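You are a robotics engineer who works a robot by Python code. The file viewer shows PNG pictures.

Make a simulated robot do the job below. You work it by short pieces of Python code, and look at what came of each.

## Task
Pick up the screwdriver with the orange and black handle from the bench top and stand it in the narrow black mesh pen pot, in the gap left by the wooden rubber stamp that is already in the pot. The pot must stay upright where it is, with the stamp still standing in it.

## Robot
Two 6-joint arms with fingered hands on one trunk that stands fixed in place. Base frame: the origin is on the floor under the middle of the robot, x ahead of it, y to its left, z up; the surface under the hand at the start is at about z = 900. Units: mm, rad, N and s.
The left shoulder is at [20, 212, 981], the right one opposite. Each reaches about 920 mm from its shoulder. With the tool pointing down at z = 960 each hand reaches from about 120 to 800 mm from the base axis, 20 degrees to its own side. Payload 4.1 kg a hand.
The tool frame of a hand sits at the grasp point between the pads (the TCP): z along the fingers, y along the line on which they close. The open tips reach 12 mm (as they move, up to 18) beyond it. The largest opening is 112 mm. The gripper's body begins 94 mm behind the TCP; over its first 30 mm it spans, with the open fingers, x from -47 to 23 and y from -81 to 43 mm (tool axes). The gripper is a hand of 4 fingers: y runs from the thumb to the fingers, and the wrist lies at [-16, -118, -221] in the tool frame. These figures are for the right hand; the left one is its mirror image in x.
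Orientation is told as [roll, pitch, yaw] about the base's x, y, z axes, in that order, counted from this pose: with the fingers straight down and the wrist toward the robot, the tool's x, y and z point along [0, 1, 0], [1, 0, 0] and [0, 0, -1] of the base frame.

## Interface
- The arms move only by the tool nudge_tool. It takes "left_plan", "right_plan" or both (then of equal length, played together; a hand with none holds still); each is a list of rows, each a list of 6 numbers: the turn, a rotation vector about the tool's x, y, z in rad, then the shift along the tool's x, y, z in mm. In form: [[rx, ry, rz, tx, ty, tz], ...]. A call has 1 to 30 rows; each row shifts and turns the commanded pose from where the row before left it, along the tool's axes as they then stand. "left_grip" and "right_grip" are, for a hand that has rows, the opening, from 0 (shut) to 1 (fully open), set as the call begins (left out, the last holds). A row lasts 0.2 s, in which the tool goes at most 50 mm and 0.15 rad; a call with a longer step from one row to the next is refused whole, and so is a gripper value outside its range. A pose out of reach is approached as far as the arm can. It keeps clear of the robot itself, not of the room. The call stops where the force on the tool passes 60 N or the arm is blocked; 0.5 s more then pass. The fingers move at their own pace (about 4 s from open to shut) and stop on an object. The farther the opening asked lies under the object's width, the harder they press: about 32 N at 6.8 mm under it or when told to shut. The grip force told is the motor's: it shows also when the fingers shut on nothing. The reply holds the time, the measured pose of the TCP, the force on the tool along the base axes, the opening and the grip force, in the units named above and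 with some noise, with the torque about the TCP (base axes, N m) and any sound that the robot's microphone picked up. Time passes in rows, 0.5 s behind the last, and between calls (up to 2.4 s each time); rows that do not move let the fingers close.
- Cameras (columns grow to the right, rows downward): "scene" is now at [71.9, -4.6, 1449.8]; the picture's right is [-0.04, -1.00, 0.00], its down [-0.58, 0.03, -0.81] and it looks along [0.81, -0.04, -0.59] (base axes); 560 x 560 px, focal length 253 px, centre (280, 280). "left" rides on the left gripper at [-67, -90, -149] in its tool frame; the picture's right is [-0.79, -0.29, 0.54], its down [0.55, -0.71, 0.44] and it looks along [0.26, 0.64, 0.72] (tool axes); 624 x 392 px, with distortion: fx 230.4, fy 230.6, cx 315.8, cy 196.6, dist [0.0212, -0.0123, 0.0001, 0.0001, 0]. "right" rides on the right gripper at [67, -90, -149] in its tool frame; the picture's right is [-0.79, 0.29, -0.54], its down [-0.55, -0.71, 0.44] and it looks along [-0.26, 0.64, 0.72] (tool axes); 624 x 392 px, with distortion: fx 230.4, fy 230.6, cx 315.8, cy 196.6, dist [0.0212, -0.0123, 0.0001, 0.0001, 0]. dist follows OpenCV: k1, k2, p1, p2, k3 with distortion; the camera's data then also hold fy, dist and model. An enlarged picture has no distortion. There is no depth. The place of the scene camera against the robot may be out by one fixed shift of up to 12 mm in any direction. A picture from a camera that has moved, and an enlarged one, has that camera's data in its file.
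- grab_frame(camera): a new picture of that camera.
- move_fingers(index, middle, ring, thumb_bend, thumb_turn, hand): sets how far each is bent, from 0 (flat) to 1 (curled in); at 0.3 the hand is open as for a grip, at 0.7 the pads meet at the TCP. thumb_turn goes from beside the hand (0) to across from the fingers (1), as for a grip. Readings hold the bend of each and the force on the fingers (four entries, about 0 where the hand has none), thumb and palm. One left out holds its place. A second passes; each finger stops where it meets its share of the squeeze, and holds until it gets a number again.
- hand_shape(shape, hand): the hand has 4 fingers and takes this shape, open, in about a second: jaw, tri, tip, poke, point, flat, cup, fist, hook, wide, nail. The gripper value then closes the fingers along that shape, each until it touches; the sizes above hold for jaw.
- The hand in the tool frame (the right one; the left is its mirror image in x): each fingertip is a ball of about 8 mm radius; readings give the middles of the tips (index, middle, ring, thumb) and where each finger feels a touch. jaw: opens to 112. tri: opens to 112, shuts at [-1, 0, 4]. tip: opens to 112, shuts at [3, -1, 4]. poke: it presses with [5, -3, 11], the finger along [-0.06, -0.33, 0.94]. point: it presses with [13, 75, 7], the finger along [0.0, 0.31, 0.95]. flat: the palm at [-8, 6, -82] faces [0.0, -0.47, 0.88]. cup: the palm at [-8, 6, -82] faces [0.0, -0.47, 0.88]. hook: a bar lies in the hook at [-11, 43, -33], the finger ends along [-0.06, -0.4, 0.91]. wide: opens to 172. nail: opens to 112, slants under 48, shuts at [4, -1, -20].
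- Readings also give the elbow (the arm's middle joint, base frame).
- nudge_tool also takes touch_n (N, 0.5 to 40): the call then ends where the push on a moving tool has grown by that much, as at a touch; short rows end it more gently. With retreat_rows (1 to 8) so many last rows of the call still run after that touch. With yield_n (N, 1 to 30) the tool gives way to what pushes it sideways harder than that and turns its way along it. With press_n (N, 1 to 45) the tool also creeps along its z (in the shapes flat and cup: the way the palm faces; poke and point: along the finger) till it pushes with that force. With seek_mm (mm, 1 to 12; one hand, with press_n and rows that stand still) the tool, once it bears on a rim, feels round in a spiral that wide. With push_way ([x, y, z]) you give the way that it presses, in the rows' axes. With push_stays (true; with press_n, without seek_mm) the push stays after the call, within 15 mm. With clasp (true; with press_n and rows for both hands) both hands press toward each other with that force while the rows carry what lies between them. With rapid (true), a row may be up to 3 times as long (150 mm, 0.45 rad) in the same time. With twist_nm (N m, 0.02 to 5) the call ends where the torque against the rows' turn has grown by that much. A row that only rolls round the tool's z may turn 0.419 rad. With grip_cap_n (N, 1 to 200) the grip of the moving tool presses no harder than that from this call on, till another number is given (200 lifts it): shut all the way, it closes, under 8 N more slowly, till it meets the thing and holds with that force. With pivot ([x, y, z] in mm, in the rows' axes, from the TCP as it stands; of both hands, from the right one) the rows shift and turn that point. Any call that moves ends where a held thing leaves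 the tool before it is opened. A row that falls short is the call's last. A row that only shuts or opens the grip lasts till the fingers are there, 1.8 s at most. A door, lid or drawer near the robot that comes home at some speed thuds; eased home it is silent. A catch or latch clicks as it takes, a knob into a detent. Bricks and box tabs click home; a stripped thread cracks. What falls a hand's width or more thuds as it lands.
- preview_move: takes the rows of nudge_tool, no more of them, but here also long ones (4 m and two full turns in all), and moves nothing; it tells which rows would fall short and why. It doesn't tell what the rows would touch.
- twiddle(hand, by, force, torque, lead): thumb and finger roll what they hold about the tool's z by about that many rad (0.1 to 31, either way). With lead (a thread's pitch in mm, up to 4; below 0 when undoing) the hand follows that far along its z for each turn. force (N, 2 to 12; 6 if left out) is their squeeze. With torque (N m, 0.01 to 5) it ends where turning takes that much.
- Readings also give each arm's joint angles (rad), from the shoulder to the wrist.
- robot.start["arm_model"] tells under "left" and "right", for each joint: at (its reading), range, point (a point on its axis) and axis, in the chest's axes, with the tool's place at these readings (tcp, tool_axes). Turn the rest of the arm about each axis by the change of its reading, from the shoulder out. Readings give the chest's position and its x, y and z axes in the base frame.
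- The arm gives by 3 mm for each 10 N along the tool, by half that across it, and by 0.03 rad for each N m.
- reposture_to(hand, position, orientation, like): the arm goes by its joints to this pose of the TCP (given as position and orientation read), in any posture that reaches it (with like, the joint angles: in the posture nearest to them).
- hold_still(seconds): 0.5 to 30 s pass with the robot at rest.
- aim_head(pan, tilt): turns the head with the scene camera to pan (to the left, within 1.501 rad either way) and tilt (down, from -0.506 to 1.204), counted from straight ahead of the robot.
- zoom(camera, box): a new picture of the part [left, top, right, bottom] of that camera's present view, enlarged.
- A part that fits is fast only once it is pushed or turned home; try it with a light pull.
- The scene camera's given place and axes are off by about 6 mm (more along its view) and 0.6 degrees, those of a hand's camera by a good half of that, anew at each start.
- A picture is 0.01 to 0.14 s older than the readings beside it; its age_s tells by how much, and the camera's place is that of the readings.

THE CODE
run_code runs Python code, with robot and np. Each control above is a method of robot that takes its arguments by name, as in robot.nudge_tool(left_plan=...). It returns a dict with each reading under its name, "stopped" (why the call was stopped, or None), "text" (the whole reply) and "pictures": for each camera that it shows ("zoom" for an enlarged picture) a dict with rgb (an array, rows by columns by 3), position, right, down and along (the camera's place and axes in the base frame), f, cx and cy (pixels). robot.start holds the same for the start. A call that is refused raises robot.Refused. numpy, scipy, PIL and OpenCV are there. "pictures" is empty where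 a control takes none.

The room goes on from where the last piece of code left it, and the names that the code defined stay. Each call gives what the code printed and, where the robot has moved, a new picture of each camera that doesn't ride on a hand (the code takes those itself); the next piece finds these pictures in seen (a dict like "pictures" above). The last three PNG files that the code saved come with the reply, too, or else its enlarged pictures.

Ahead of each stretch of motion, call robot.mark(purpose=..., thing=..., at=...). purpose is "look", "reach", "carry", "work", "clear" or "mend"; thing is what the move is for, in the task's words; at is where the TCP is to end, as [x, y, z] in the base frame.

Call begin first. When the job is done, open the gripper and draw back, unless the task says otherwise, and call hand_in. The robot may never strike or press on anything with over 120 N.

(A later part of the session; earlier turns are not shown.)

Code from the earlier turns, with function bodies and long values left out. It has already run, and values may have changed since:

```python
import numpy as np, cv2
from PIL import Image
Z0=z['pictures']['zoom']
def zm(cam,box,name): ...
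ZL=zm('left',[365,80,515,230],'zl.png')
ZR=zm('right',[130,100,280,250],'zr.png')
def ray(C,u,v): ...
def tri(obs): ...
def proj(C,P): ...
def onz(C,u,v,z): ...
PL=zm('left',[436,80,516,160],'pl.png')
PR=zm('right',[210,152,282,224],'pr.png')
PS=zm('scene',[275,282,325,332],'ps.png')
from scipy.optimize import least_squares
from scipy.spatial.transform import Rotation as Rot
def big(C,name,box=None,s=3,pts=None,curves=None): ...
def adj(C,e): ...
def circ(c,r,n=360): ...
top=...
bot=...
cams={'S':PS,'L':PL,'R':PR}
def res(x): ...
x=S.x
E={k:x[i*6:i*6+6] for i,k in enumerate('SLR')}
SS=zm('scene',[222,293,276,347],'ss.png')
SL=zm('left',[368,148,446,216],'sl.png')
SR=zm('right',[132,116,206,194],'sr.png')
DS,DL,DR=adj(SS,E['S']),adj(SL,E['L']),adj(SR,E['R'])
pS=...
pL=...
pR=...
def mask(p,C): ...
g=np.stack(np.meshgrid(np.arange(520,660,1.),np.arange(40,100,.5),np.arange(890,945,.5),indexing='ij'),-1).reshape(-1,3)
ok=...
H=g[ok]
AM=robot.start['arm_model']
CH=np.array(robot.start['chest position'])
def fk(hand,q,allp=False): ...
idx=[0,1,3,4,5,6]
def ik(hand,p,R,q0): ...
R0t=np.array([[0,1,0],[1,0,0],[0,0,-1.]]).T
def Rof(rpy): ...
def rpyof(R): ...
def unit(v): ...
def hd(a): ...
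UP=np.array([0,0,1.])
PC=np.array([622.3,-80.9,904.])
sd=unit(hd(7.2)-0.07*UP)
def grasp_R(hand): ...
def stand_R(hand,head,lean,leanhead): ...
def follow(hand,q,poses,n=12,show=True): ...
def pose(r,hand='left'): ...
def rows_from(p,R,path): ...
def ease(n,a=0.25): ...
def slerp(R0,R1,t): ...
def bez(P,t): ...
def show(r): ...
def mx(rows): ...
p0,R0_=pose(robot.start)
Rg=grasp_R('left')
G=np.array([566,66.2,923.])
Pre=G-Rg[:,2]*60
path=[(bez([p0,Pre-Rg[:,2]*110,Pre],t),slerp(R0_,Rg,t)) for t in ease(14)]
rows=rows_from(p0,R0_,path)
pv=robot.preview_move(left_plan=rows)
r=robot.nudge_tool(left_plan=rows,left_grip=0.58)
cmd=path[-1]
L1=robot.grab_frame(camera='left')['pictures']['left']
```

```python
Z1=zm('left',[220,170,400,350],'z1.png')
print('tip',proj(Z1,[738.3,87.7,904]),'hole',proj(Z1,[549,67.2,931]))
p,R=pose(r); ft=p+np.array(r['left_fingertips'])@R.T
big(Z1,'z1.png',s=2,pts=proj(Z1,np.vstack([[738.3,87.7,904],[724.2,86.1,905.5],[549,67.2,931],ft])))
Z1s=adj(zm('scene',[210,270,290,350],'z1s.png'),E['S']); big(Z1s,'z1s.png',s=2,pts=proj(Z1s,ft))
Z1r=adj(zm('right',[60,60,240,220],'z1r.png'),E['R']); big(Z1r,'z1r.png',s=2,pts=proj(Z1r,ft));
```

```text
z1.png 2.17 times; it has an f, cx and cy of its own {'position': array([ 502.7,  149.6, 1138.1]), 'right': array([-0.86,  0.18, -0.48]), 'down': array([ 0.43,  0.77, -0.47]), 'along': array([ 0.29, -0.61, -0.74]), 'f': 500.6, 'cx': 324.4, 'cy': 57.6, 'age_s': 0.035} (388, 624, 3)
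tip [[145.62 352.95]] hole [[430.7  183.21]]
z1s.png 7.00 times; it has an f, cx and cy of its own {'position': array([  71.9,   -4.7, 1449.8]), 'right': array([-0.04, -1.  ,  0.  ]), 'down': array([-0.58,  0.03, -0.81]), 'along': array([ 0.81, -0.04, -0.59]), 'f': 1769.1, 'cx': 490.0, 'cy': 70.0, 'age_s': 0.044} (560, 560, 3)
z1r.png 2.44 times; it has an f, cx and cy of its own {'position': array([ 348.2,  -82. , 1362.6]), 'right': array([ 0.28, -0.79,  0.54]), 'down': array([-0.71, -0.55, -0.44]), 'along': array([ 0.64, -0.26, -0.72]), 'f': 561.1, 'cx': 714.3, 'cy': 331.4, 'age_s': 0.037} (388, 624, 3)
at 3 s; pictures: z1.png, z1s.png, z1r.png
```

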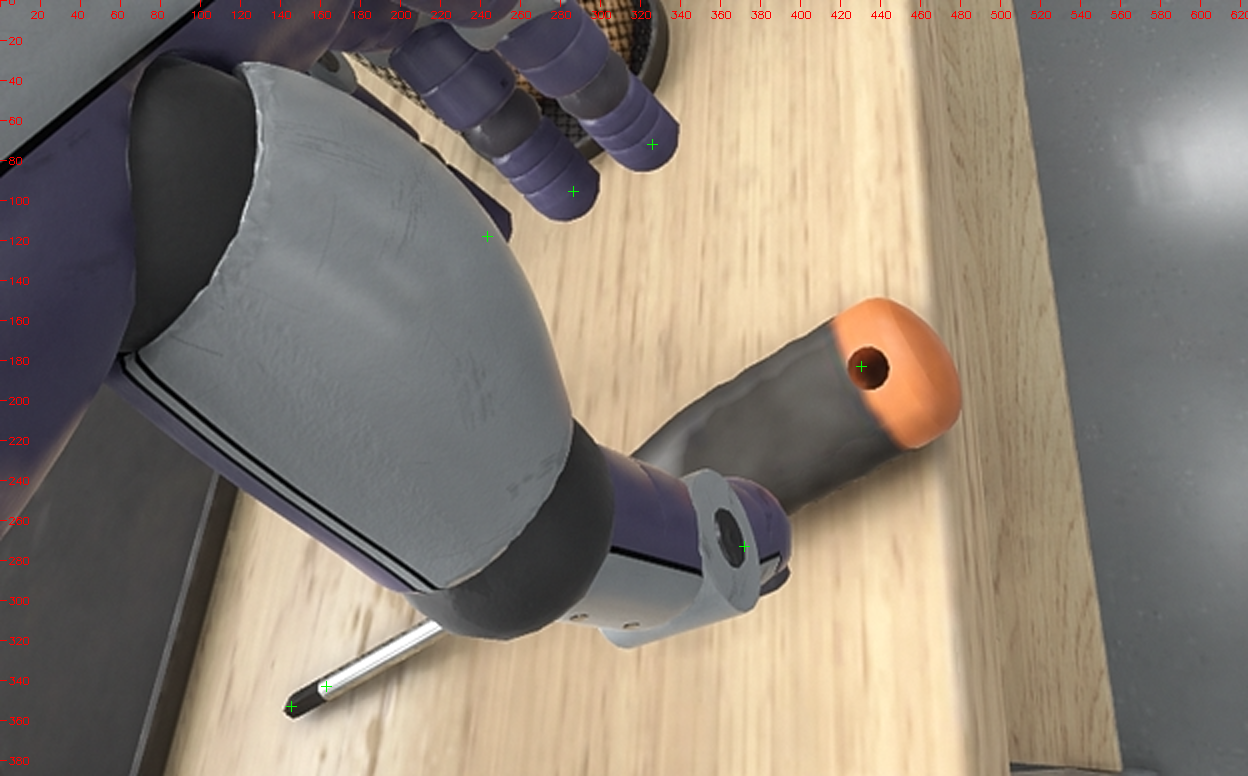

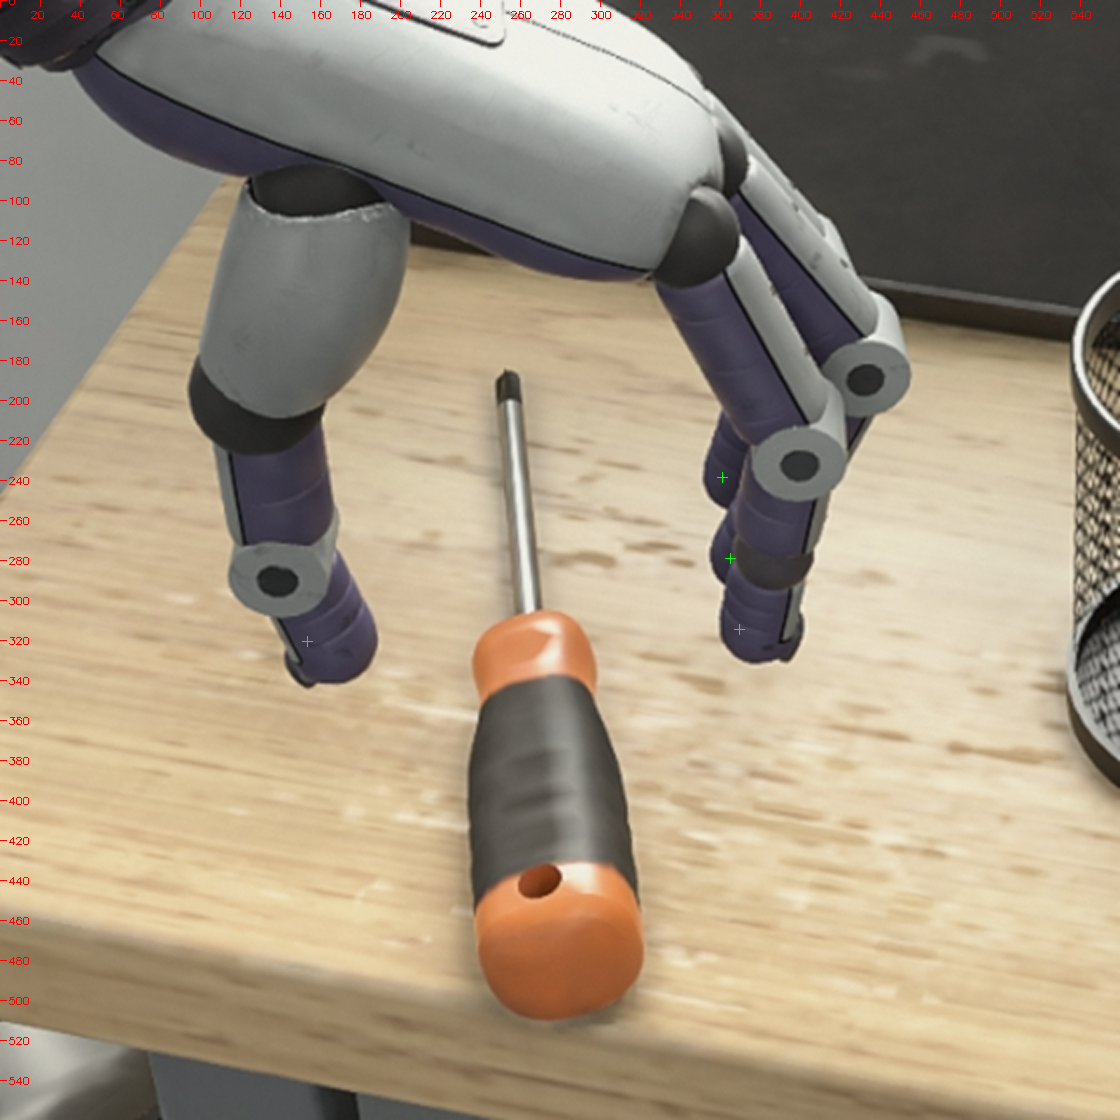

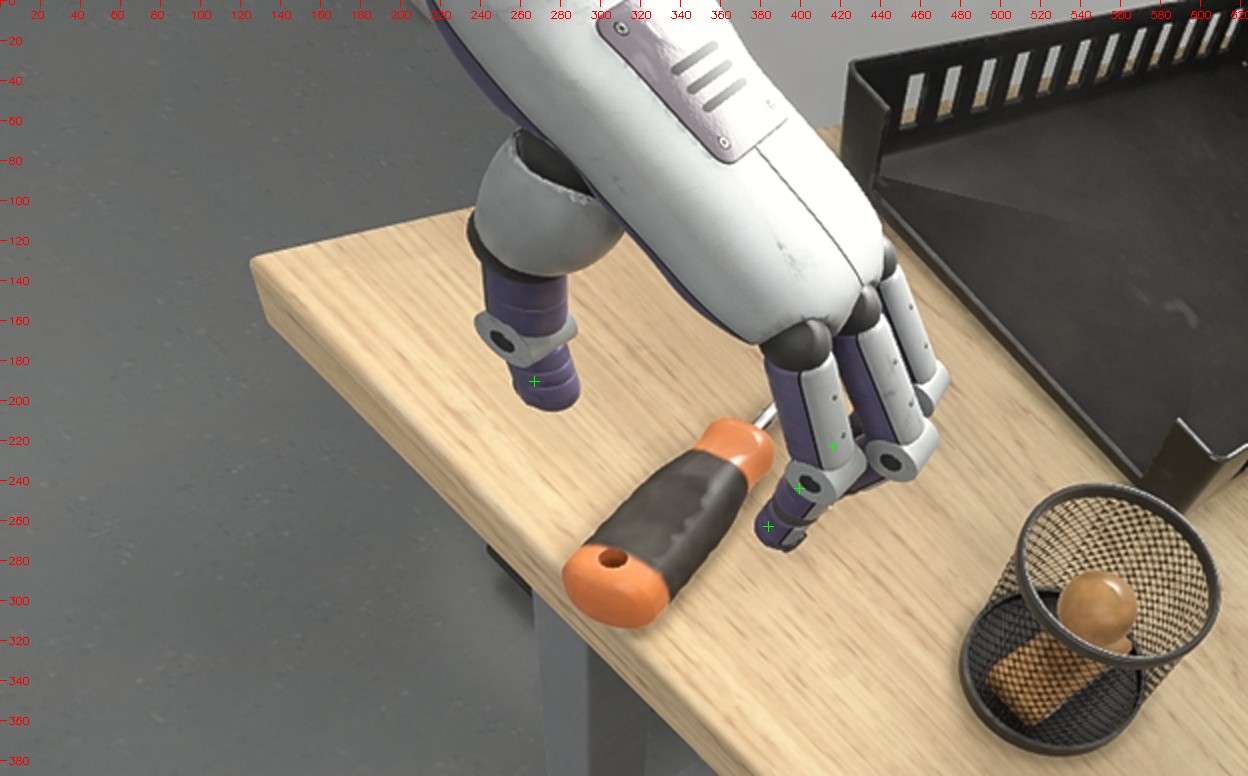

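```python
Z1s_raw=adj(Z1s,-E['S']); Z1r_raw=adj(Z1r,-E['R'])
def adjc(C,e):  # error fixed in the camera's own frame
    B=np.stack([C['right'],C['down'],C['along']],1); return adj(C,np.r_[B@e[:3],B@e[3:]])
obs=[ # point index, cam key, picture, pixel, sigma
 (0,'S',SS,(251,37),2),(0,'L',SL,(134,43),2),(0,'R',SR,(465,34),2),(0,'L',Z1,(143,356),1.5),
 (1,'S',SS,(253.5,59),2),(1,'L',SL,(150,59),2),(1,'R',SR,(450,51),2),(1,'L',Z1,(159.5,344),1.5),
 (2,'S',SS,(275,413),1.2),(2,'L',SL,(419.5,304.5),1.2),(2,'R',SR,(203,294),1.2),(2,'L',Z1,(434,184),1.2),
 (3,'S',Z0,(394,214),3),(3,'L',ZL,(401,97),2),(3,'R',ZR,(421,220),2),
 (4,'S',Z0,(338,89),1.3),(4,'L',ZL,(275,45),1.3),(4,'R',ZR,(465,120),1.3)]
known=[(ft[3],'S',Z1s_raw,(165,318),3),(ft[0],'S',Z1s_raw,(379,312),3),(ft[3],'R',Z1r_raw,(274,191),2.5),(ft[0],'R',Z1r_raw,(388,263),2.5),(ft[0],'L',Z1,(322,68),3),(ft[1],'L',Z1,(282,93),3)]
rims=[('S',PS,top['S']),('L',PL,top['L']),('R',PR,top['R'])]
def res2(x):
    E={k:x[i*6:i*6+6] for i,k in enumerate('SLR')}
    r=[]
    for k,(a,b) in zip('SLR',[(6,.008),(2.5,.004),(2.5,.004)]):
        r+=list(E[k][:3]/a)+list(E[k][3:]/b)
    cx,cy,zt,zb,rt,rb=x[18:24]
    for k,C,pp in rims:
        C=adjc(C,E[k]); r+=[(np.linalg.norm(onz(C,u,v,zt)[:2]-[cx,cy])-rt)/1.0 for u,v in pp]
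    for k in 'SLR':
        C=adjc(cams[k],E[k]); r+=[(np.linalg.norm(onz(C,u,v,zb)[:2]-[cx,cy])-rb)/1.0 for u,v in bot[k]]
    for i,k,C,px,s in obs: r+=list((proj(adjc(C,E[k]),x[24+3*i:27+3*i])[0]-px)/s)
    for P,k,C,px,s in known: r+=list((proj(adjc(C,E[k]),P)[0]-px)/s)
    r.append((rb-rt-1.2)/0.5)
    return np.array(r)
x0=x.copy(); x0[:18]=0
S=least_squares(res2,x0,x_scale='jac'); x2=S.x
np.set_printoptions(precision=3)
sig=np.sqrt(np.diag(np.linalg.inv(S.jac.T@S.jac)))
print(x2[:18].reshape(3,6)); print('pot',x2[18:24],sig[18:24]); print(np.c_[x2[24:].reshape(-1,3),sig[24:].reshape(-1,3)]); print(np.sqrt(np.mean(S.fun**2))); print(S.fun[-49:].round(1))
E2={k:x2[i*6:i*6+6] for i,k in enumerate('SLR')}
# handle section from its side outlines in four views, at x about 565
sdh=hd(7.2); side=hd(97.2)
for nm,C,pp in (('S',adjc(SS,E2['S']),[(224,400),(346,400)]),('L0',adjc(SL,E2['L']),[(365,319),(440,257)]),('R',adjc(SR,E2['R']),[(190,262),(278,319)]),('L1',adjc(Z1,E2['L']),[(390,174),(420,242)])):
    for u,v in pp:
        p_,d=ray(C,u,v); a=onz(C,u,v,915)-[565,64,915]
        print(nm,'along %.1f side %.1f  slope(side per z) %.2f'%(a@sdh,a@side,(d@side)/d[2]))
```

```text
[[-8.167  2.313 -1.738  0.003 -0.003  0.001]
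 [ 1.4    1.188  2.554 -0.002  0.002  0.   ]
 [-0.934  0.071 -3.886 -0.    -0.004 -0.002]]
pot [619.628 -77.851 998.983 903.561  39.3    40.531] [1.477 0.889 1.682 2.234 0.279 0.414]
[[734.874  90.302 905.717   2.453   0.816   2.448]
 [720.041  88.369 908.428   2.277   0.782   2.344]
 [546.803  69.838 931.988   0.742   0.485   1.354]
 [617.812 -77.592 970.837   2.814   1.405   3.413]
 [737.153 -58.509 964.924   3.522   1.161   3.105]]
0.4913664132146187
[-0.  -0.1 -0.2 -0.  -0.1  0.4 -0.1 -0.  -0.1  0.2  0.5 -0.8 -0.1 -0.5  0.5  0.3 -0.5  0.2  0.2 -0.3  0.1  0.1 -0.3 -0.1 -0.  -0.   0.1  0.1  0.1 -0.1  0.5 -0.6 -0.3
  0.5 -0.4  0.4 -0.5  0.2 -0.2  0.1 -0.3  0.2  0.4  0.3 -0.1  0.1  0.  -0.2  0.1]
S along 5.7 side 21.5  slope(side per z) -0.04
S along 0.1 side -11.3  slope(side per z) 0.03
L0 along -1.4 side 21.4  slope(side per z) 0.13
L0 along -0.0 side -10.8  slope(side per z) 0.21
R along 0.7 side 23.0  slope(side per z) -0.31
R along -5.2 side -11.1  slope(side per z) -0.23
L1 along 2.5 side -13.6  slope(side per z) 0.48
L1 along 2.2 side 21.1  slope(side per z) 0.32
at 3 s; pictures: none, as the robot has not moved
```

```python
G=np.array([564.5,69.2,919.5])
robot.mark(purpose='reach',thing='screwdriver with the orange and black handle',at=G.tolist())
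p0,R0_=cmd
path=[(bez([p0,G-Rg[:,2]*30,G],t),Rg) for t in ease(5,0.4)]
r=robot.nudge_tool(left_plan=rows_from(p0,R0_,path),left_grip=0.44); show(r); cmd=path[-1]
p,R=pose(r)
if r['stopped'] is None and np.linalg.norm(p-G)<3.5 and np.linalg.norm(r['left_wrist_force'])<5:
    r=robot.nudge_tool(left_plan=[[0]*6],left_grip=0.0); show(r)
Z2=zm('left',[200,130,420,350],'z2.png'); Z2s=zm('scene',[210,280,290,360],'z2s.png')
```

```text
stopped None
time: 4.5
left_position: [564.8, 70.1, 919.4]
left_orientation: [-0.068, 0.0, -1.443]
left_wrist_force: [-0.6, -0.5, -0.1]
left_torque: [0.01, -0.03, -0.03]
left_gripper_width: 48.4
left_grip_force: 0.1
left_shape: jaw
left_bend: [0.52, 0.52, 0.52, 0.52, 1.0]
left_finger forces: [0.0, 0.1, 0.0, 0.0, 0.0, 0.0]
left_fingertips: [[-9.0, 31.7, 5.3], [11.0, 32.2, 4.0], [31.0, 33.2, 0.4], [-0.1, -32.9, 2.3]]
left_joint angles: [-0.237, 0.812, 0.0, 1.136, 0.316, 1.121, -1.316]
left_elbow: [306.9, 227.4, 1220.7]
left joints allow a turn about the tool's z of: [0.524, -0.698]
stopped None
time: 6.4
left_position: [564.8, 69.9, 919.7]
left_orientation: [-0.068, 0.0, -1.443]
left_wrist_force: [-0.9, -1.2, 0.2]
left_mean force: [0.17, -0.15, 0.1]
left_torque: [0.04, 0.02, 0.0]
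left_gripper_width: 24.6
left_grip_force: 22.0
left_shape: jaw
left_bend: [0.63, 0.62, 0.64, 0.6, 1.0]
left_finger forces: [15.6, 8.9, 2.9, 0.0, 23.2, 0.0]
left_fingertips: [[-7.7, 19.1, 4.1], [10.7, 20.0, 3.9], [30.5, 17.6, -0.4], [-1.9, -22.0, 3.0]]
left_touch: [[-6.0, 14.8, 4.3], [10.1, 15.1, 5.3], [29.3, 10.9, 0.4], [-0.9, -16.0, 1.1]]
left_joint angles: [-0.237, 0.812, 0.0, 1.134, 0.316, 1.121, -1.316]
left_elbow: [307.6, 225.8, 1220.7]
left joints allow a turn about the tool's z of: [0.524, -0.698]
z2.png 1.78 times; it has an f, cx and cy of its own {'position': array([ 496.4,  152.1, 1074.9]), 'right': array([-0.857,  0.182, -0.483]), 'down': array([ 0.429,  0.77 , -0.471]), 'along': array([ 0.286, -0.611, -0.738]), 'f': 409.3, 'cx': 322.1, 'cy': 117.9, 'age_s': 0.041} (388, 624, 3)
z2s.png 7.00 times; it has an f, cx and cy of its own {'position': array([  71.9,   -4.7, 1449.8]), 'right': array([-0.045, -0.999,  0.   ]), 'down': array([-0.585,  0.026, -0.811]), 'along': array([ 0.81 , -0.036, -0.585]), 'f': 1769.1, 'cx': 490.0, 'cy': 0.0, 'age_s': 0.017} (560, 560, 3)
at 6 s; pictures: scene, z2.png, z2s.png
```

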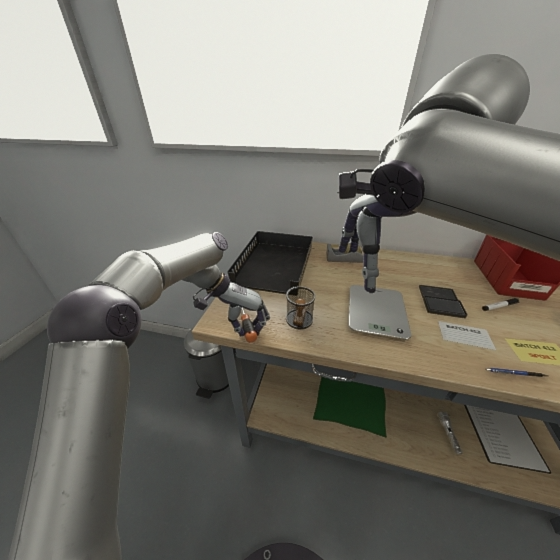

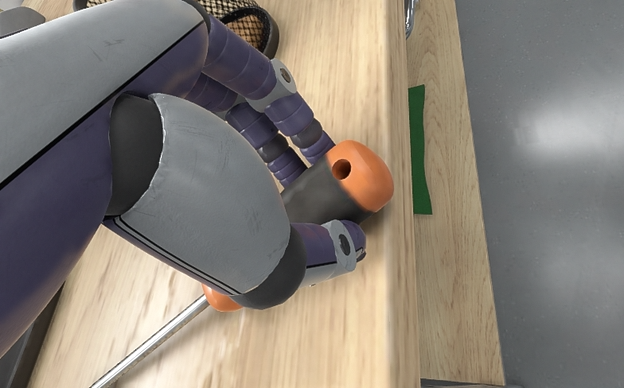

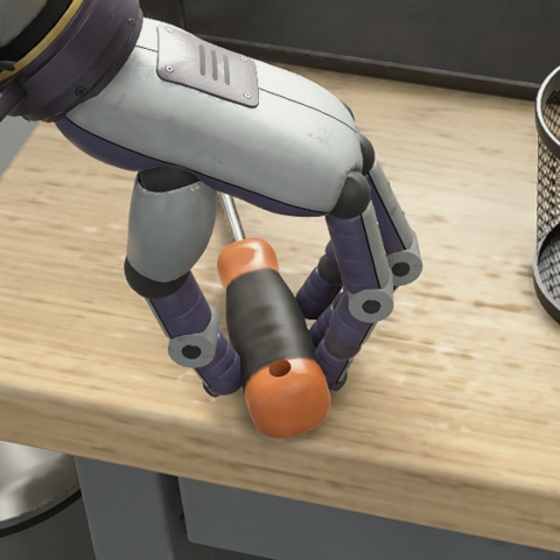

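```python
A=zm('left',[130,270,250,392],'a.png'); B=zm('right',[120,95,230,205],'b.png')
big(A,'a.png',s=2); big(B,'b.png',s=2); big(Z2,'c.png',s=2);
```

```text
a.png 3.20 times; it has an f, cx and cy of its own {'position': array([ 496.4,  152.1, 1074.9]), 'right': array([-0.857,  0.182, -0.483]), 'down': array([ 0.429,  0.77 , -0.471]), 'along': array([ 0.286, -0.611, -0.738]), 'f': 737.6, 'cx': 711.9, 'cy': -232.7, 'age_s': 0.041} (388, 624, 3)
b.png 3.55 times; it has an f, cx and cy of its own {'position': array([ 348.2,  -81.9, 1362.6]), 'right': array([ 0.285, -0.792,  0.539]), 'down': array([-0.71 , -0.553, -0.437]), 'along': array([ 0.644, -0.258, -0.72 ]), 'f': 818.7, 'cx': 808.4, 'cy': 358.5, 'age_s': 0.043} (388, 624, 3)
at 6 s; pictures: a.png, b.png, c.png
```

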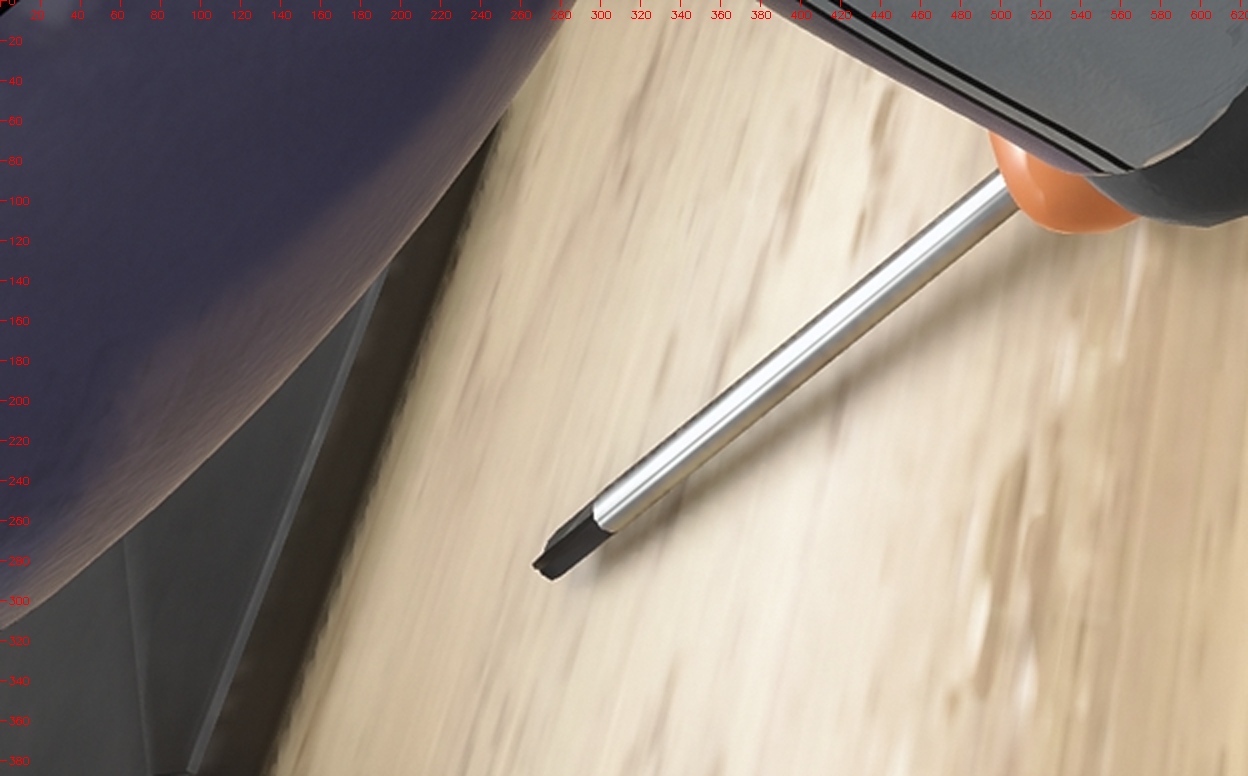

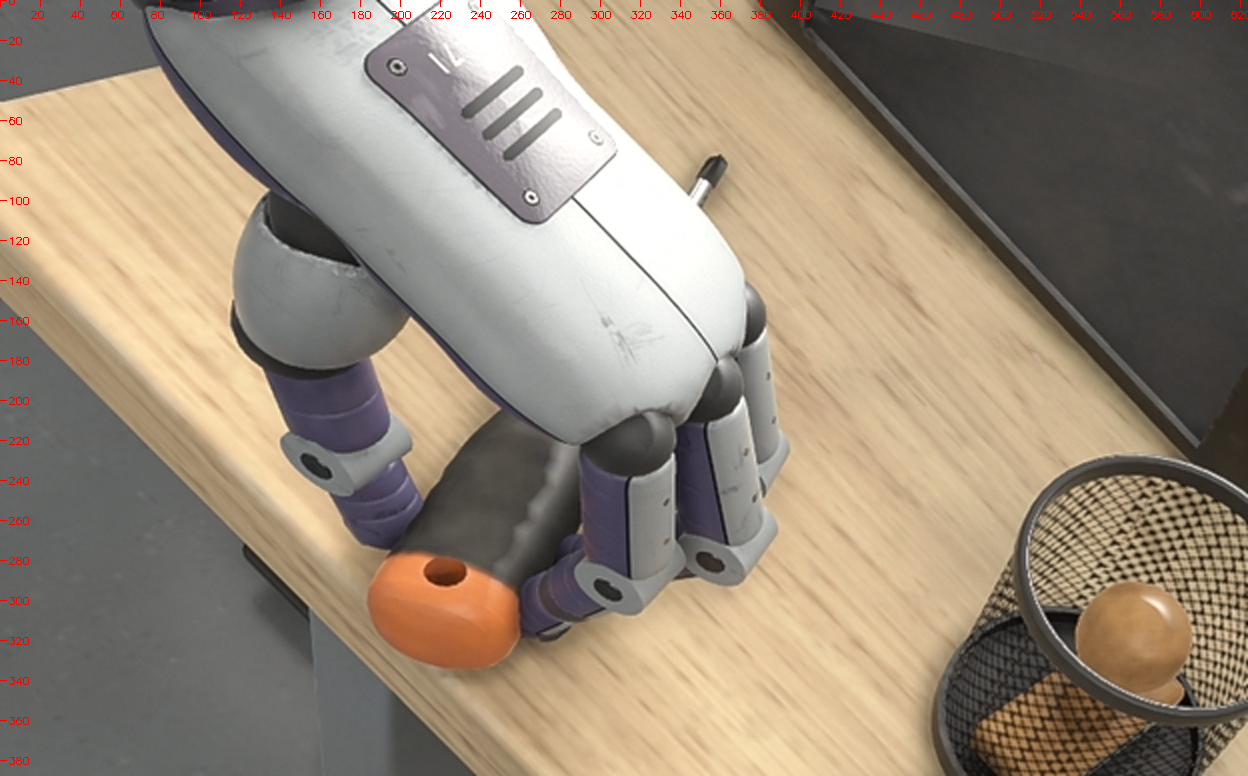

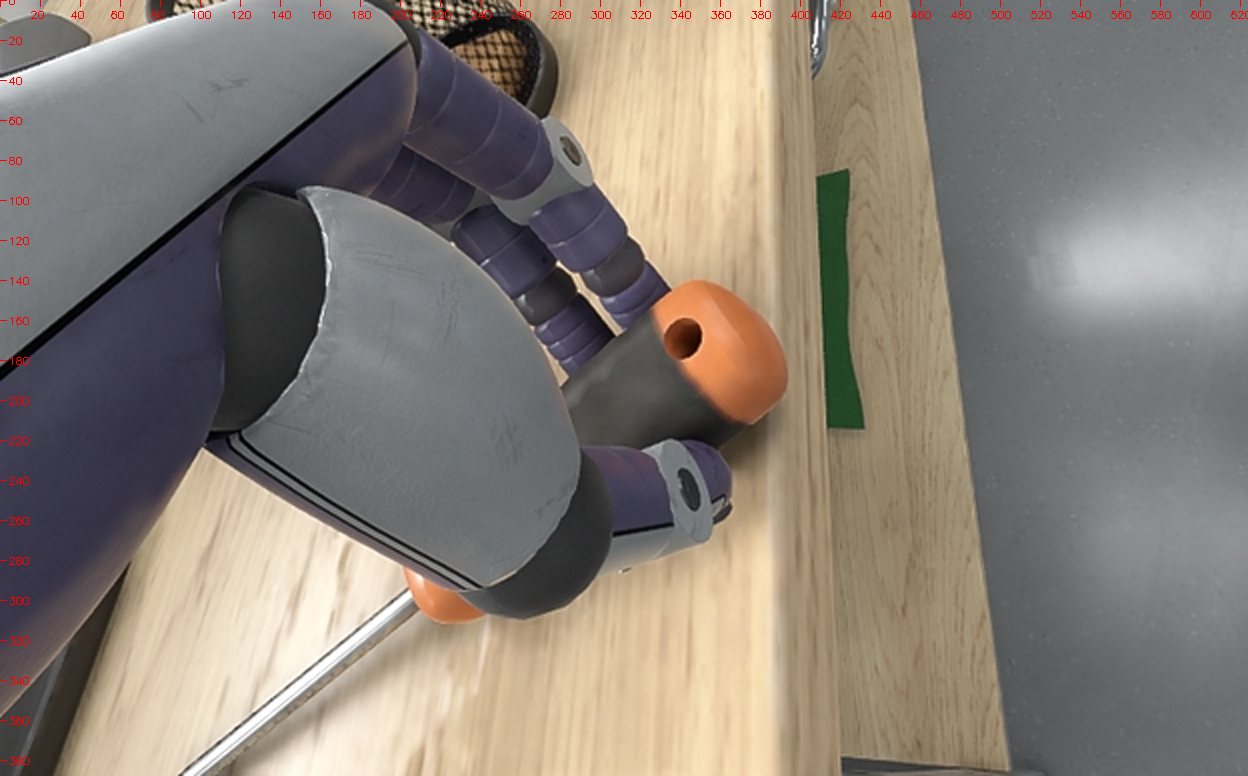

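```python
np.set_printoptions(precision=2)
p,R=pose(r)
a_,b_,c_,s_=adjc(A,E2['L']),adjc(B,E2['R']),adjc(Z2,E2['L']),adjc(Z2s,E2['S'])
T,e=tri([(a_,269,286),(b_,361,77.5)]); print('tip',T,e,R.T@(T-p))
K,e=tri([(a_,300,259),(b_,352.5,90)]); print('blk',K,e,R.T@(K-p))
Hh,e=tri([(c_,341,169),(b_,222.5,285.5),(s_,280,368)]); print('hole',Hh,e,R.T@(Hh-p),np.linalg.norm(Hh-T))
N,e=tri([(a_,505,94),(s_,240,238)]); print('neck',N,e,R.T@(N-p))
tip_t=R.T@(T-p); h_t=np.array([0,-1.0,0.5]); ax_t=unit(tip_t-h_t); print(ax_t)
PC=np.array([619.6,-77.9,905.])
def tool_for(tip,updir,head):
    # pose of the TCP that puts the tip there with the screwdriver along updir
    zt=unit(np.array([0,0,1.])-ax_t[2]*ax_t); Bt=np.stack([ax_t,np.cross(zt,ax_t),zt],1)
    xw=-unit(updir); zw=unit(hd(head)-(hd(head)@xw)*xw); Bw=np.stack([xw,np.cross(zw,xw),zw],1)
    Rr=Bw@Bt.T; return np.array(tip)-Rr@tip_t,Rr
GAP=-106; HEAD=-92
tipA=PC+27*hd(GAP); tipA[2]=1022
Pa,Ra=tool_for(tipA,UP,HEAD); print(Pa,rpyof(Ra))
p0,R0_=cmd
def sm(t): t=np.clip(t,0,1); return t*t*(3-2*t)
n=26
path=[]
for k,t in enumerate(ease(n,0.25)):
    u=(k+1)/n
    path.append((bez([p0,p0+[0,0,200],Pa+[-5,110,25],Pa],t),slerp(R0_,Ra,sm((u-0.1)/0.87))))
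rows=rows_from(p0,R0_,path); print(mx(rows))
q=np.array(r['left_joint angles'])
rp,rR=pose(r,'right'); rft=rp+np.array(r['right_fingertips'])@rR.T
for pp,RR in path:
    q,e=ik('left',pp,RR,q); tp=pp+RR@tip_t
    thumb=[pp+RR@np.array(v) for v in ([0,-30,0],[0,-60,-60],[0,-70,-120],[-67,-90,-149],[-30,0,0])]
    d=min(np.linalg.norm(a-(b+UP*h)) for a in thumb for b in rft for h in (0,40,80))
    print(pp.round(),'tip',tp.round(),'q',q,'%.1f'%e,'to right hand %.0f'%d)
print(robot.preview_move(left_plan=rows)['text'])
```

```text
tip [730.94 114.39 905.94] [0.3, 0.3] [170.99 -22.96   2.15]
blk [716.67 110.69 907.84] [0.4, 0.4] [156.28 -21.1    1.24]
hole [547.59  65.82 932.12] [0.1, 0.2, 0.2] [-18.39   1.86 -11.2 ] 191.4711335087718
neck [637.08  89.32 915.01] [1.9, 1.9] [ 74.31 -10.05  -0.36]
[ 0.99 -0.13  0.01]
[ 613.17 -103.39 1194.54] [-1.56 -0.13 -0.04]
(np.float64(0.12493546853589477), np.float64(25.727126778358468))
[565.  69. 922.] tip [731. 113. 908.] q [-0.24  0.81  0.    1.14  0.32  1.12 -1.31] 0.0 to right hand 320
[565.  69. 929.] tip [731. 113. 915.] q [-0.24  0.8   0.    1.13  0.31  1.14 -1.3 ] 0.0 to right hand 317
[565.  69. 940.] tip [731. 113. 926.] q [-0.25  0.79  0.    1.1   0.31  1.17 -1.29] 0.0 to right hand 312
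[565.  68. 956.] tip [731. 114. 940.] q [-0.25  0.79  0.    1.06  0.32  1.21 -1.26] 0.0 to right hand 308
[566.  67. 976.] tip [730. 116. 955.] q [-0.25  0.79  0.    1.    0.34  1.27 -1.22] 0.0 to right hand 303
[567.  65. 998.] tip [729. 118. 971.] q [-0.25  0.79  0.    0.92  0.37  1.34 -1.16] 0.0 to right hand 290
[ 569.   62. 1024.] tip [727. 120. 988.] q [-0.25  0.8   0.    0.82  0.41  1.41 -1.08] 0.0 to right hand 269
[ 571.   58. 1048.] tip [ 725.  121. 1001.] q [-0.24  0.82  0.    0.71  0.46  1.48 -1.  ] 0.0 to right hand 249
[ 574.   53. 1070.] tip [ 722.  120. 1012.] q [-0.23  0.84  0.    0.62  0.52  1.53 -0.9 ] 0.0 to right hand 230
[ 577.   47. 1090.] tip [ 717.  118. 1019.] q [-0.21  0.86  0.    0.53  0.58  1.56 -0.8 ] 0.0 to right hand 213
[ 580.   40. 1109.] tip [ 711.  114. 1025.] q [-0.2   0.87  0.    0.49  0.64  1.56 -0.7 ] 0.0 to right hand 198
[ 583.   33. 1126.] tip [ 704.  107. 1028.] q [-0.19  0.86  0.    0.49  0.71  1.53 -0.62] 0.0 to right hand 184
[ 587.   24. 1141.] tip [ 696.   98. 1030.] q [-0.18  0.83  0.    0.54  0.77  1.46 -0.55] 0.0 to right hand 173
[ 591.   15. 1155.] tip [ 687.   86. 1031.] q [-0.17  0.8   0.    0.62  0.84  1.38 -0.5 ] 0.0 to right hand 162
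[ 594.    4. 1167.] tip [ 677.   71. 1031.] q [-0.17  0.77  0.    0.71  0.91  1.29 -0.46] 0.0 to right hand 154
[ 597.   -7. 1177.] tip [ 667.   54. 1031.] q [-0.17  0.73  0.    0.8   0.98  1.19 -0.44] 0.0 to right hand 146
[ 601.  -19. 1185.] tip [ 658.   34. 1031.] q [-0.18  0.7   0.    0.9   1.05  1.09 -0.43] 0.0 to right hand 140
[ 604.  -32. 1191.] tip [ 648.   13. 1030.] q [-0.19  0.68  0.    0.98  1.14  1.   -0.42] 0.0 to right hand 135
[ 607.  -45. 1195.] tip [ 640.  -10. 1030.] q [-0.21  0.66  0.    1.06  1.23  0.91 -0.44] 0.0 to right hand 129
[ 609.  -60. 1198.] tip [ 633.  -33. 1029.] q [-0.22  0.65  0.    1.13  1.33  0.83 -0.46] 0.0 to right hand 117
[ 611.  -72. 1198.] tip [ 626.  -54. 1027.] q [-0.24  0.65  0.    1.19  1.43  0.77 -0.5 ] 0.0 to right hand 108
[ 612.  -83. 1198.] tip [ 620.  -72. 1026.] q [-0.25  0.65  0.    1.23  1.53  0.72 -0.55] 0.0 to right hand 101
[ 612.  -92. 1197.] tip [ 616.  -87. 1024.] q [-0.26  0.65  0.    1.27  1.62  0.69 -0.6 ] 0.0 to right hand 96
[ 613.  -98. 1196.] tip [ 613.  -97. 1023.] q [-0.27  0.65  0.    1.29  1.68  0.67 -0.64] 0.0 to right hand 93
[ 613. -102. 1195.] tip [ 612. -102. 1022.] q [-0.28  0.65  0.    1.3   1.71  0.66 -0.66] 0.0 to right hand 92
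[ 613. -103. 1195.] tip [ 612. -104. 1022.] q [-0.28  0.66  0.    1.3   1.72  0.66 -0.66] 0.0 to right hand 91
every row is in reach
left fingertips at the last pose, as now bent (base frame): [[631.0, -108.0, 1206.0], [635.0, -108.0, 1187.0], [634.0, -103.0, 1168.0], [591.0, -105.0, 1195.0]]
at 6 s; pictures: scene
```

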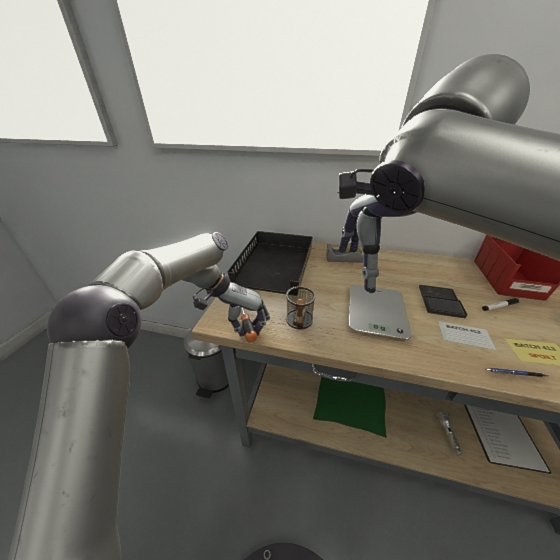

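```python
robot.mark(purpose='carry',thing='screwdriver with the orange and black handle',at=Pa.tolist())
r=robot.nudge_tool(left_plan=rows); show(r); cmd=path[-1]
p,R=pose(r); T=p+R@tip_t; print(T)
A=zm('left',[80,280,240,392],'a.png'); B=zm('right',[205,130,305,230],'b.png'); C=zm('scene',[265,255,345,335],'c.png')
for X,k,nm in ((A,'L','a'),(B,'R','b'),(C,'S','c')):
    Y=adjc(X,E2[k]); big(Y,nm+'.png',s=2,pts=proj(Y,[T,[T[0],T[1],905]]),curves=[(proj(Y,circ([PC[0],PC[1],999],39.3)),(0,255,0))])
```

```text
stopped None
time: 12.1
left_position: [613.0, -103.0, 1195.0]
left_orientation: [-1.562, -0.129, -0.04]
left_wrist_force: [0.2, -0.2, -1.5]
left_torque: [0.01, 0.02, 0.0]
left_gripper_width: 21.8
left_grip_force: 32.6
left_shape: jaw
left_bend: [0.63, 0.62, 0.64, 0.59, 1.0]
left_finger forces: [16.9, 11.3, 5.2, 0.0, 30.6, 0.0]
left_fingertips: [[-8.9, 16.7, 3.4], [10.4, 19.3, 4.2], [30.5, 17.6, -0.4], [0.1, -21.6, 2.8]]
left_touch: [[-6.3, 14.8, 4.5], [11.6, 13.9, 4.9], [28.7, 12.0, 0.5], [1.4, -17.2, 2.1]]
left_joint angles: [-0.278, 0.661, 0.0, 1.288, 1.703, 0.665, -0.649]
left_elbow: [267.6, 241.0, 1259.5]
left joints allow a turn about the tool's z of: [1.571, -0.175]
[ 612.21 -103.61 1022.46]
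a.png 3.45 times; it has an f, cx and cy of its own {'position': array([ 521.3,   48.3, 1252.2]), 'right': array([-0.41, -0.53,  0.74]), 'down': array([-0.65, -0.4 , -0.65]), 'along': array([ 0.64, -0.75, -0.18]), 'f': 794.1, 'cx': 848.1, 'cy': -285.0, 'age_s': 0.031} (388, 624, 3)
b.png 3.89 times; it has an f, cx and cy of its own {'position': array([ 348.2,  -81.9, 1362.6]), 'right': array([ 0.29, -0.79,  0.54]), 'down': array([-0.71, -0.55, -0.44]), 'along': array([ 0.64, -0.26, -0.72]), 'f': 897.1, 'cx': 547.6, 'cy': 258.5, 'age_s': 0.033} (388, 624, 3)
c.png 7.00 times; it has an f, cx and cy of its own {'position': array([  72. ,   -4.6, 1449.8]), 'right': array([-0.04, -1.  ,  0.  ]), 'down': array([-0.58,  0.03, -0.81]), 'along': array([ 0.81, -0.04, -0.59]), 'f': 1769.1, 'cx': 105.0, 'cy': 175.0, 'age_s': 0.04} (560, 560, 3)
at 12 s; pictures: scene, a.png, b.png, c.png
```

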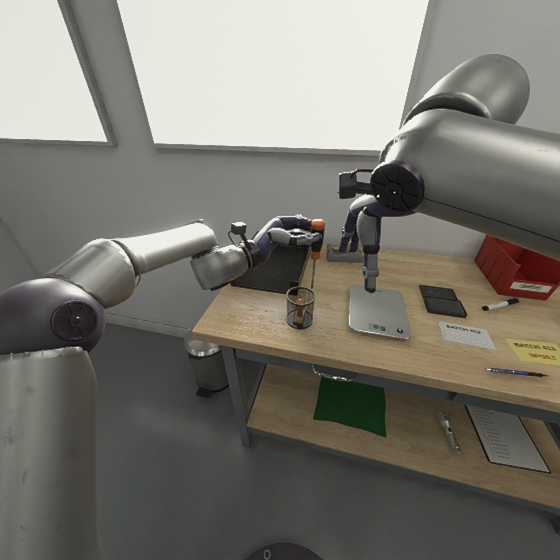

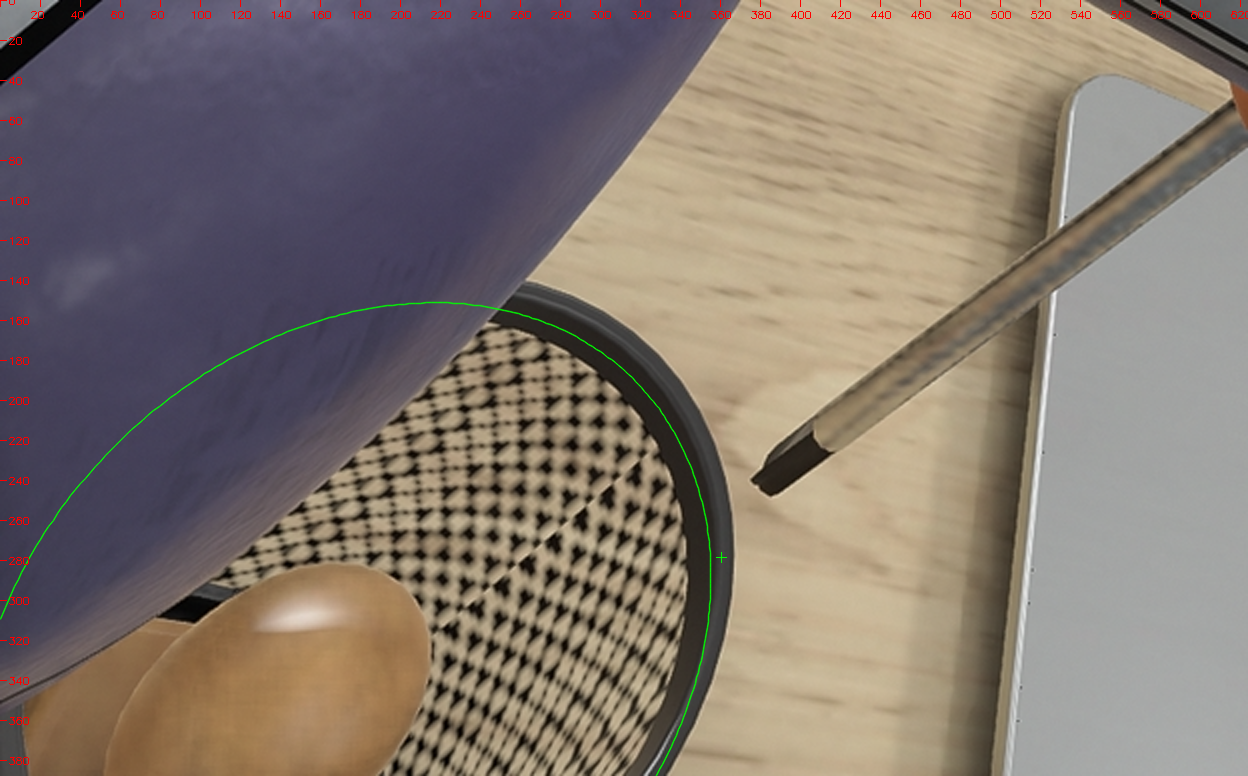

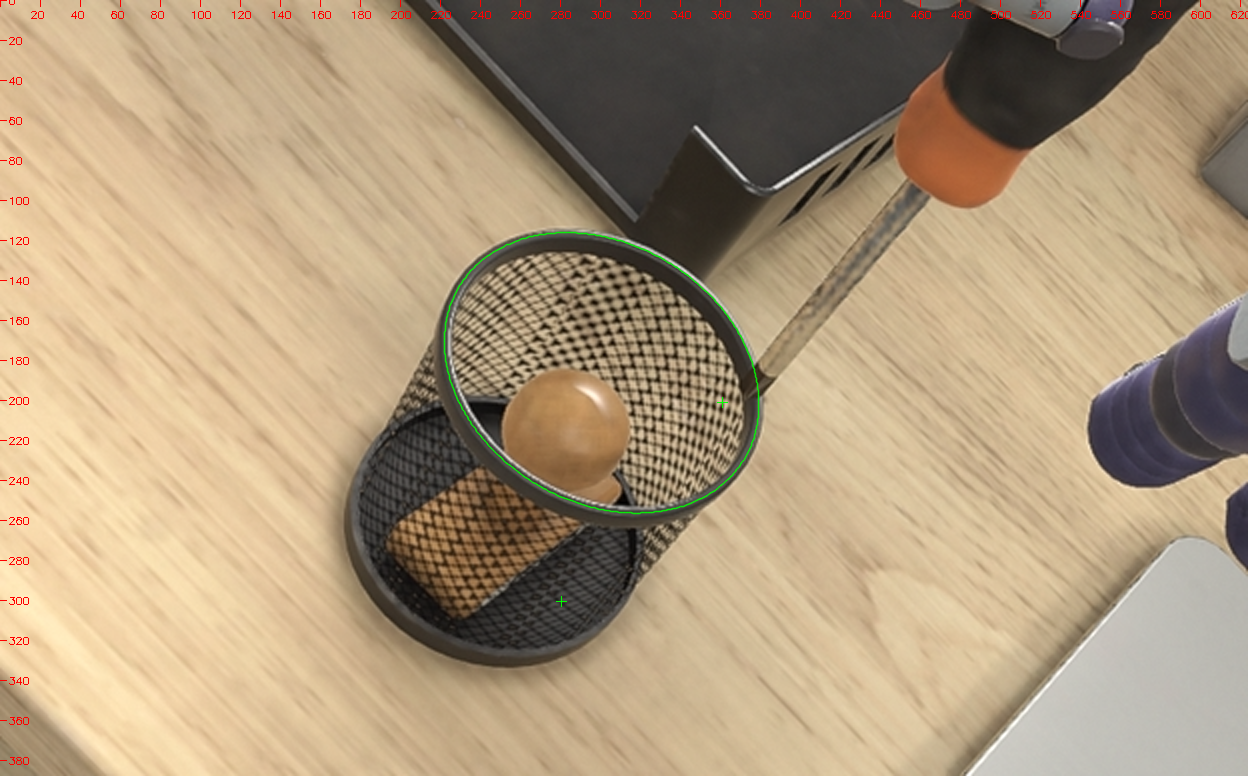

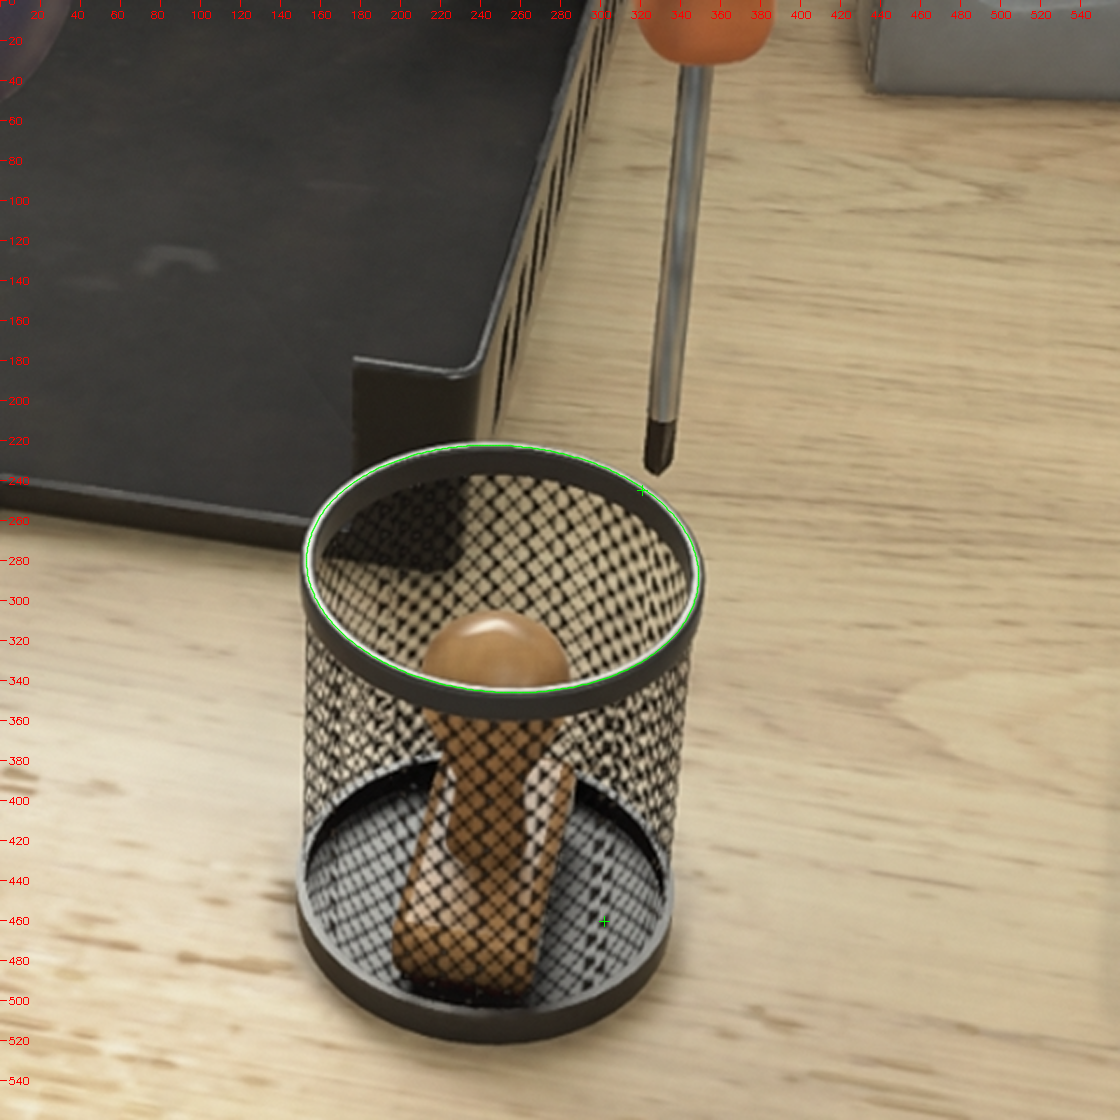

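```python
A3,B3,C3=A,B,C
outerA=[(265,140),(300,153),(330,177),(350,205),(362,240),(366.5,280),(362,325),(350,360)]
knobs=[('L',A3,[(170,281),(200,291),(215,320),(208,360),(192,385),(130,289),(95,310),(65,345),(53,380)]),
       ('R',PR,[(276,180),(290,149),(320,138),(352,151),(365,180),(352,211),(285,203)]),
       ('S',PS,[(226,238),(242,202),(285,186),(328,203),(343,238)]),
       ('L',PL,[(253,190),(270,157),(315,139),(345,152),(356,180)])]
shaft=[('L',A3,(379,244),(411,221),(618,62)),('S',C3,(328,237.5),(330.5,210),(348,33)),('R',B3,None,(383,184),(458,93))]
def res3(x):
    r=list(res2(x[:39])); E={k:x[i*6:i*6+6] for i,k in enumerate('SLR')}
    cx,cy,zt,zb,rt,rb=x[18:24]
    def cam(k,C):
        D=adjc(C,E[k]); return adj(D,x[46:52]) if C is A3 else D
    r+=list(x[46:49]/0.7)+list(x[49:52]/0.002)
    r+=[(np.linalg.norm(onz(cam('L',A3),u,v,zt-0.3)[:2]-[cx,cy])-rt-1.0)/0.7 for u,v in outerA]
    for k,C,pp in knobs:
        for u,v in pp:
            o,d=ray(cam(k,C),u,v); r.append((np.linalg.norm(np.cross(x[33:36]-o,d))-x[39])/0.8)
    T=x[40:43]; ax=unit([x[43],x[44],1])
    for k,C,t,b,nk in shaft:
        D=cam(k,C)
        if t: r+=list((proj(D,T)[0]-t)/1.5)
        r+=list((proj(D,T+ax*x[45])[0]-b)/2.0)
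        for px in (b,nk):
            o,d=ray(D,*px); r.append(((T-o)@unit(np.cross(d,ax)))/0.3)
    return np.array(r)
S=least_squares(res3,np.r_[x2,15,T,0,0,15,np.zeros(6)],x_scale='jac'); x3=S.x
np.set_printoptions(precision=3)
print(x3[:18].reshape(3,6)); print('pot',x3[18:24]); print('knob',x3[33:36],x3[39]); print('tip',x3[40:43],'axis',x3[43:46],x3[46:]); print('old tip',x3[24:27]); print(np.sqrt(np.mean(S.fun**2)),np.abs(S.fun).max())
E3={k:x3[i*6:i*6+6] for i,k in enumerate('SLR')}
d=x3[40:43]-[x3[18],x3[19],x3[20]]; print('tip: across',d@hd(GAP),'along',d@hd(GAP+90),'above rim',d[2])
print('tool',R.T@(x3[40:43]-p),R.T@-unit([x3[43],x3[44],1]))
CS,CR=adjc(PS,E3['S']),adjc(PR,E3['R'])
for Cc,pp in((CS,[(203,435),(316,445),(349,312),(241,300)]),(CR,[(205,244),(258,293),(361,217),(262,206)])):
    dd=np.array([onz(Cc,u,v,x3[21]+20)-[x3[18],x3[19],0] for u,v in pp]); print(np.c_[dd@hd(GAP),dd@hd(GAP+90)].round(1).tolist())
```

```text
[[-7.95   2.665 -3.788  0.004 -0.003 -0.001]
 [ 1.097  1.433  1.237 -0.002  0.    -0.001]
 [-0.423  0.14  -4.938  0.001 -0.003 -0.003]]
pot [620.52  -78.212 999.193 903.506  39.565  40.724]
knob [620.924 -78.431 966.497] 15.784430292216536
tip [ 618.238 -107.346 1022.098] axis [-0.033  0.001 13.679] [-0.214  0.135 -0.377  0.001  0.001  0.   ]
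old tip [736.924  90.859 904.709]
0.4957404677975842 1.975132821952359
tip: across 28.633588598947625 along 5.836518102339305 above rim 22.90513368485938
tool [172.118 -16.88    5.647] [ 0.995 -0.096  0.008]
[[-14.1, -29.5], [15.1, -26.2], [15.6, 26.3], [-14.1, 24.2]]
[[-14.1, -28.8], [12.9, -27.2], [13.6, 30.5], [-13.6, 0.4]]
at 12 s; pictures: none, as the robot has not moved
```

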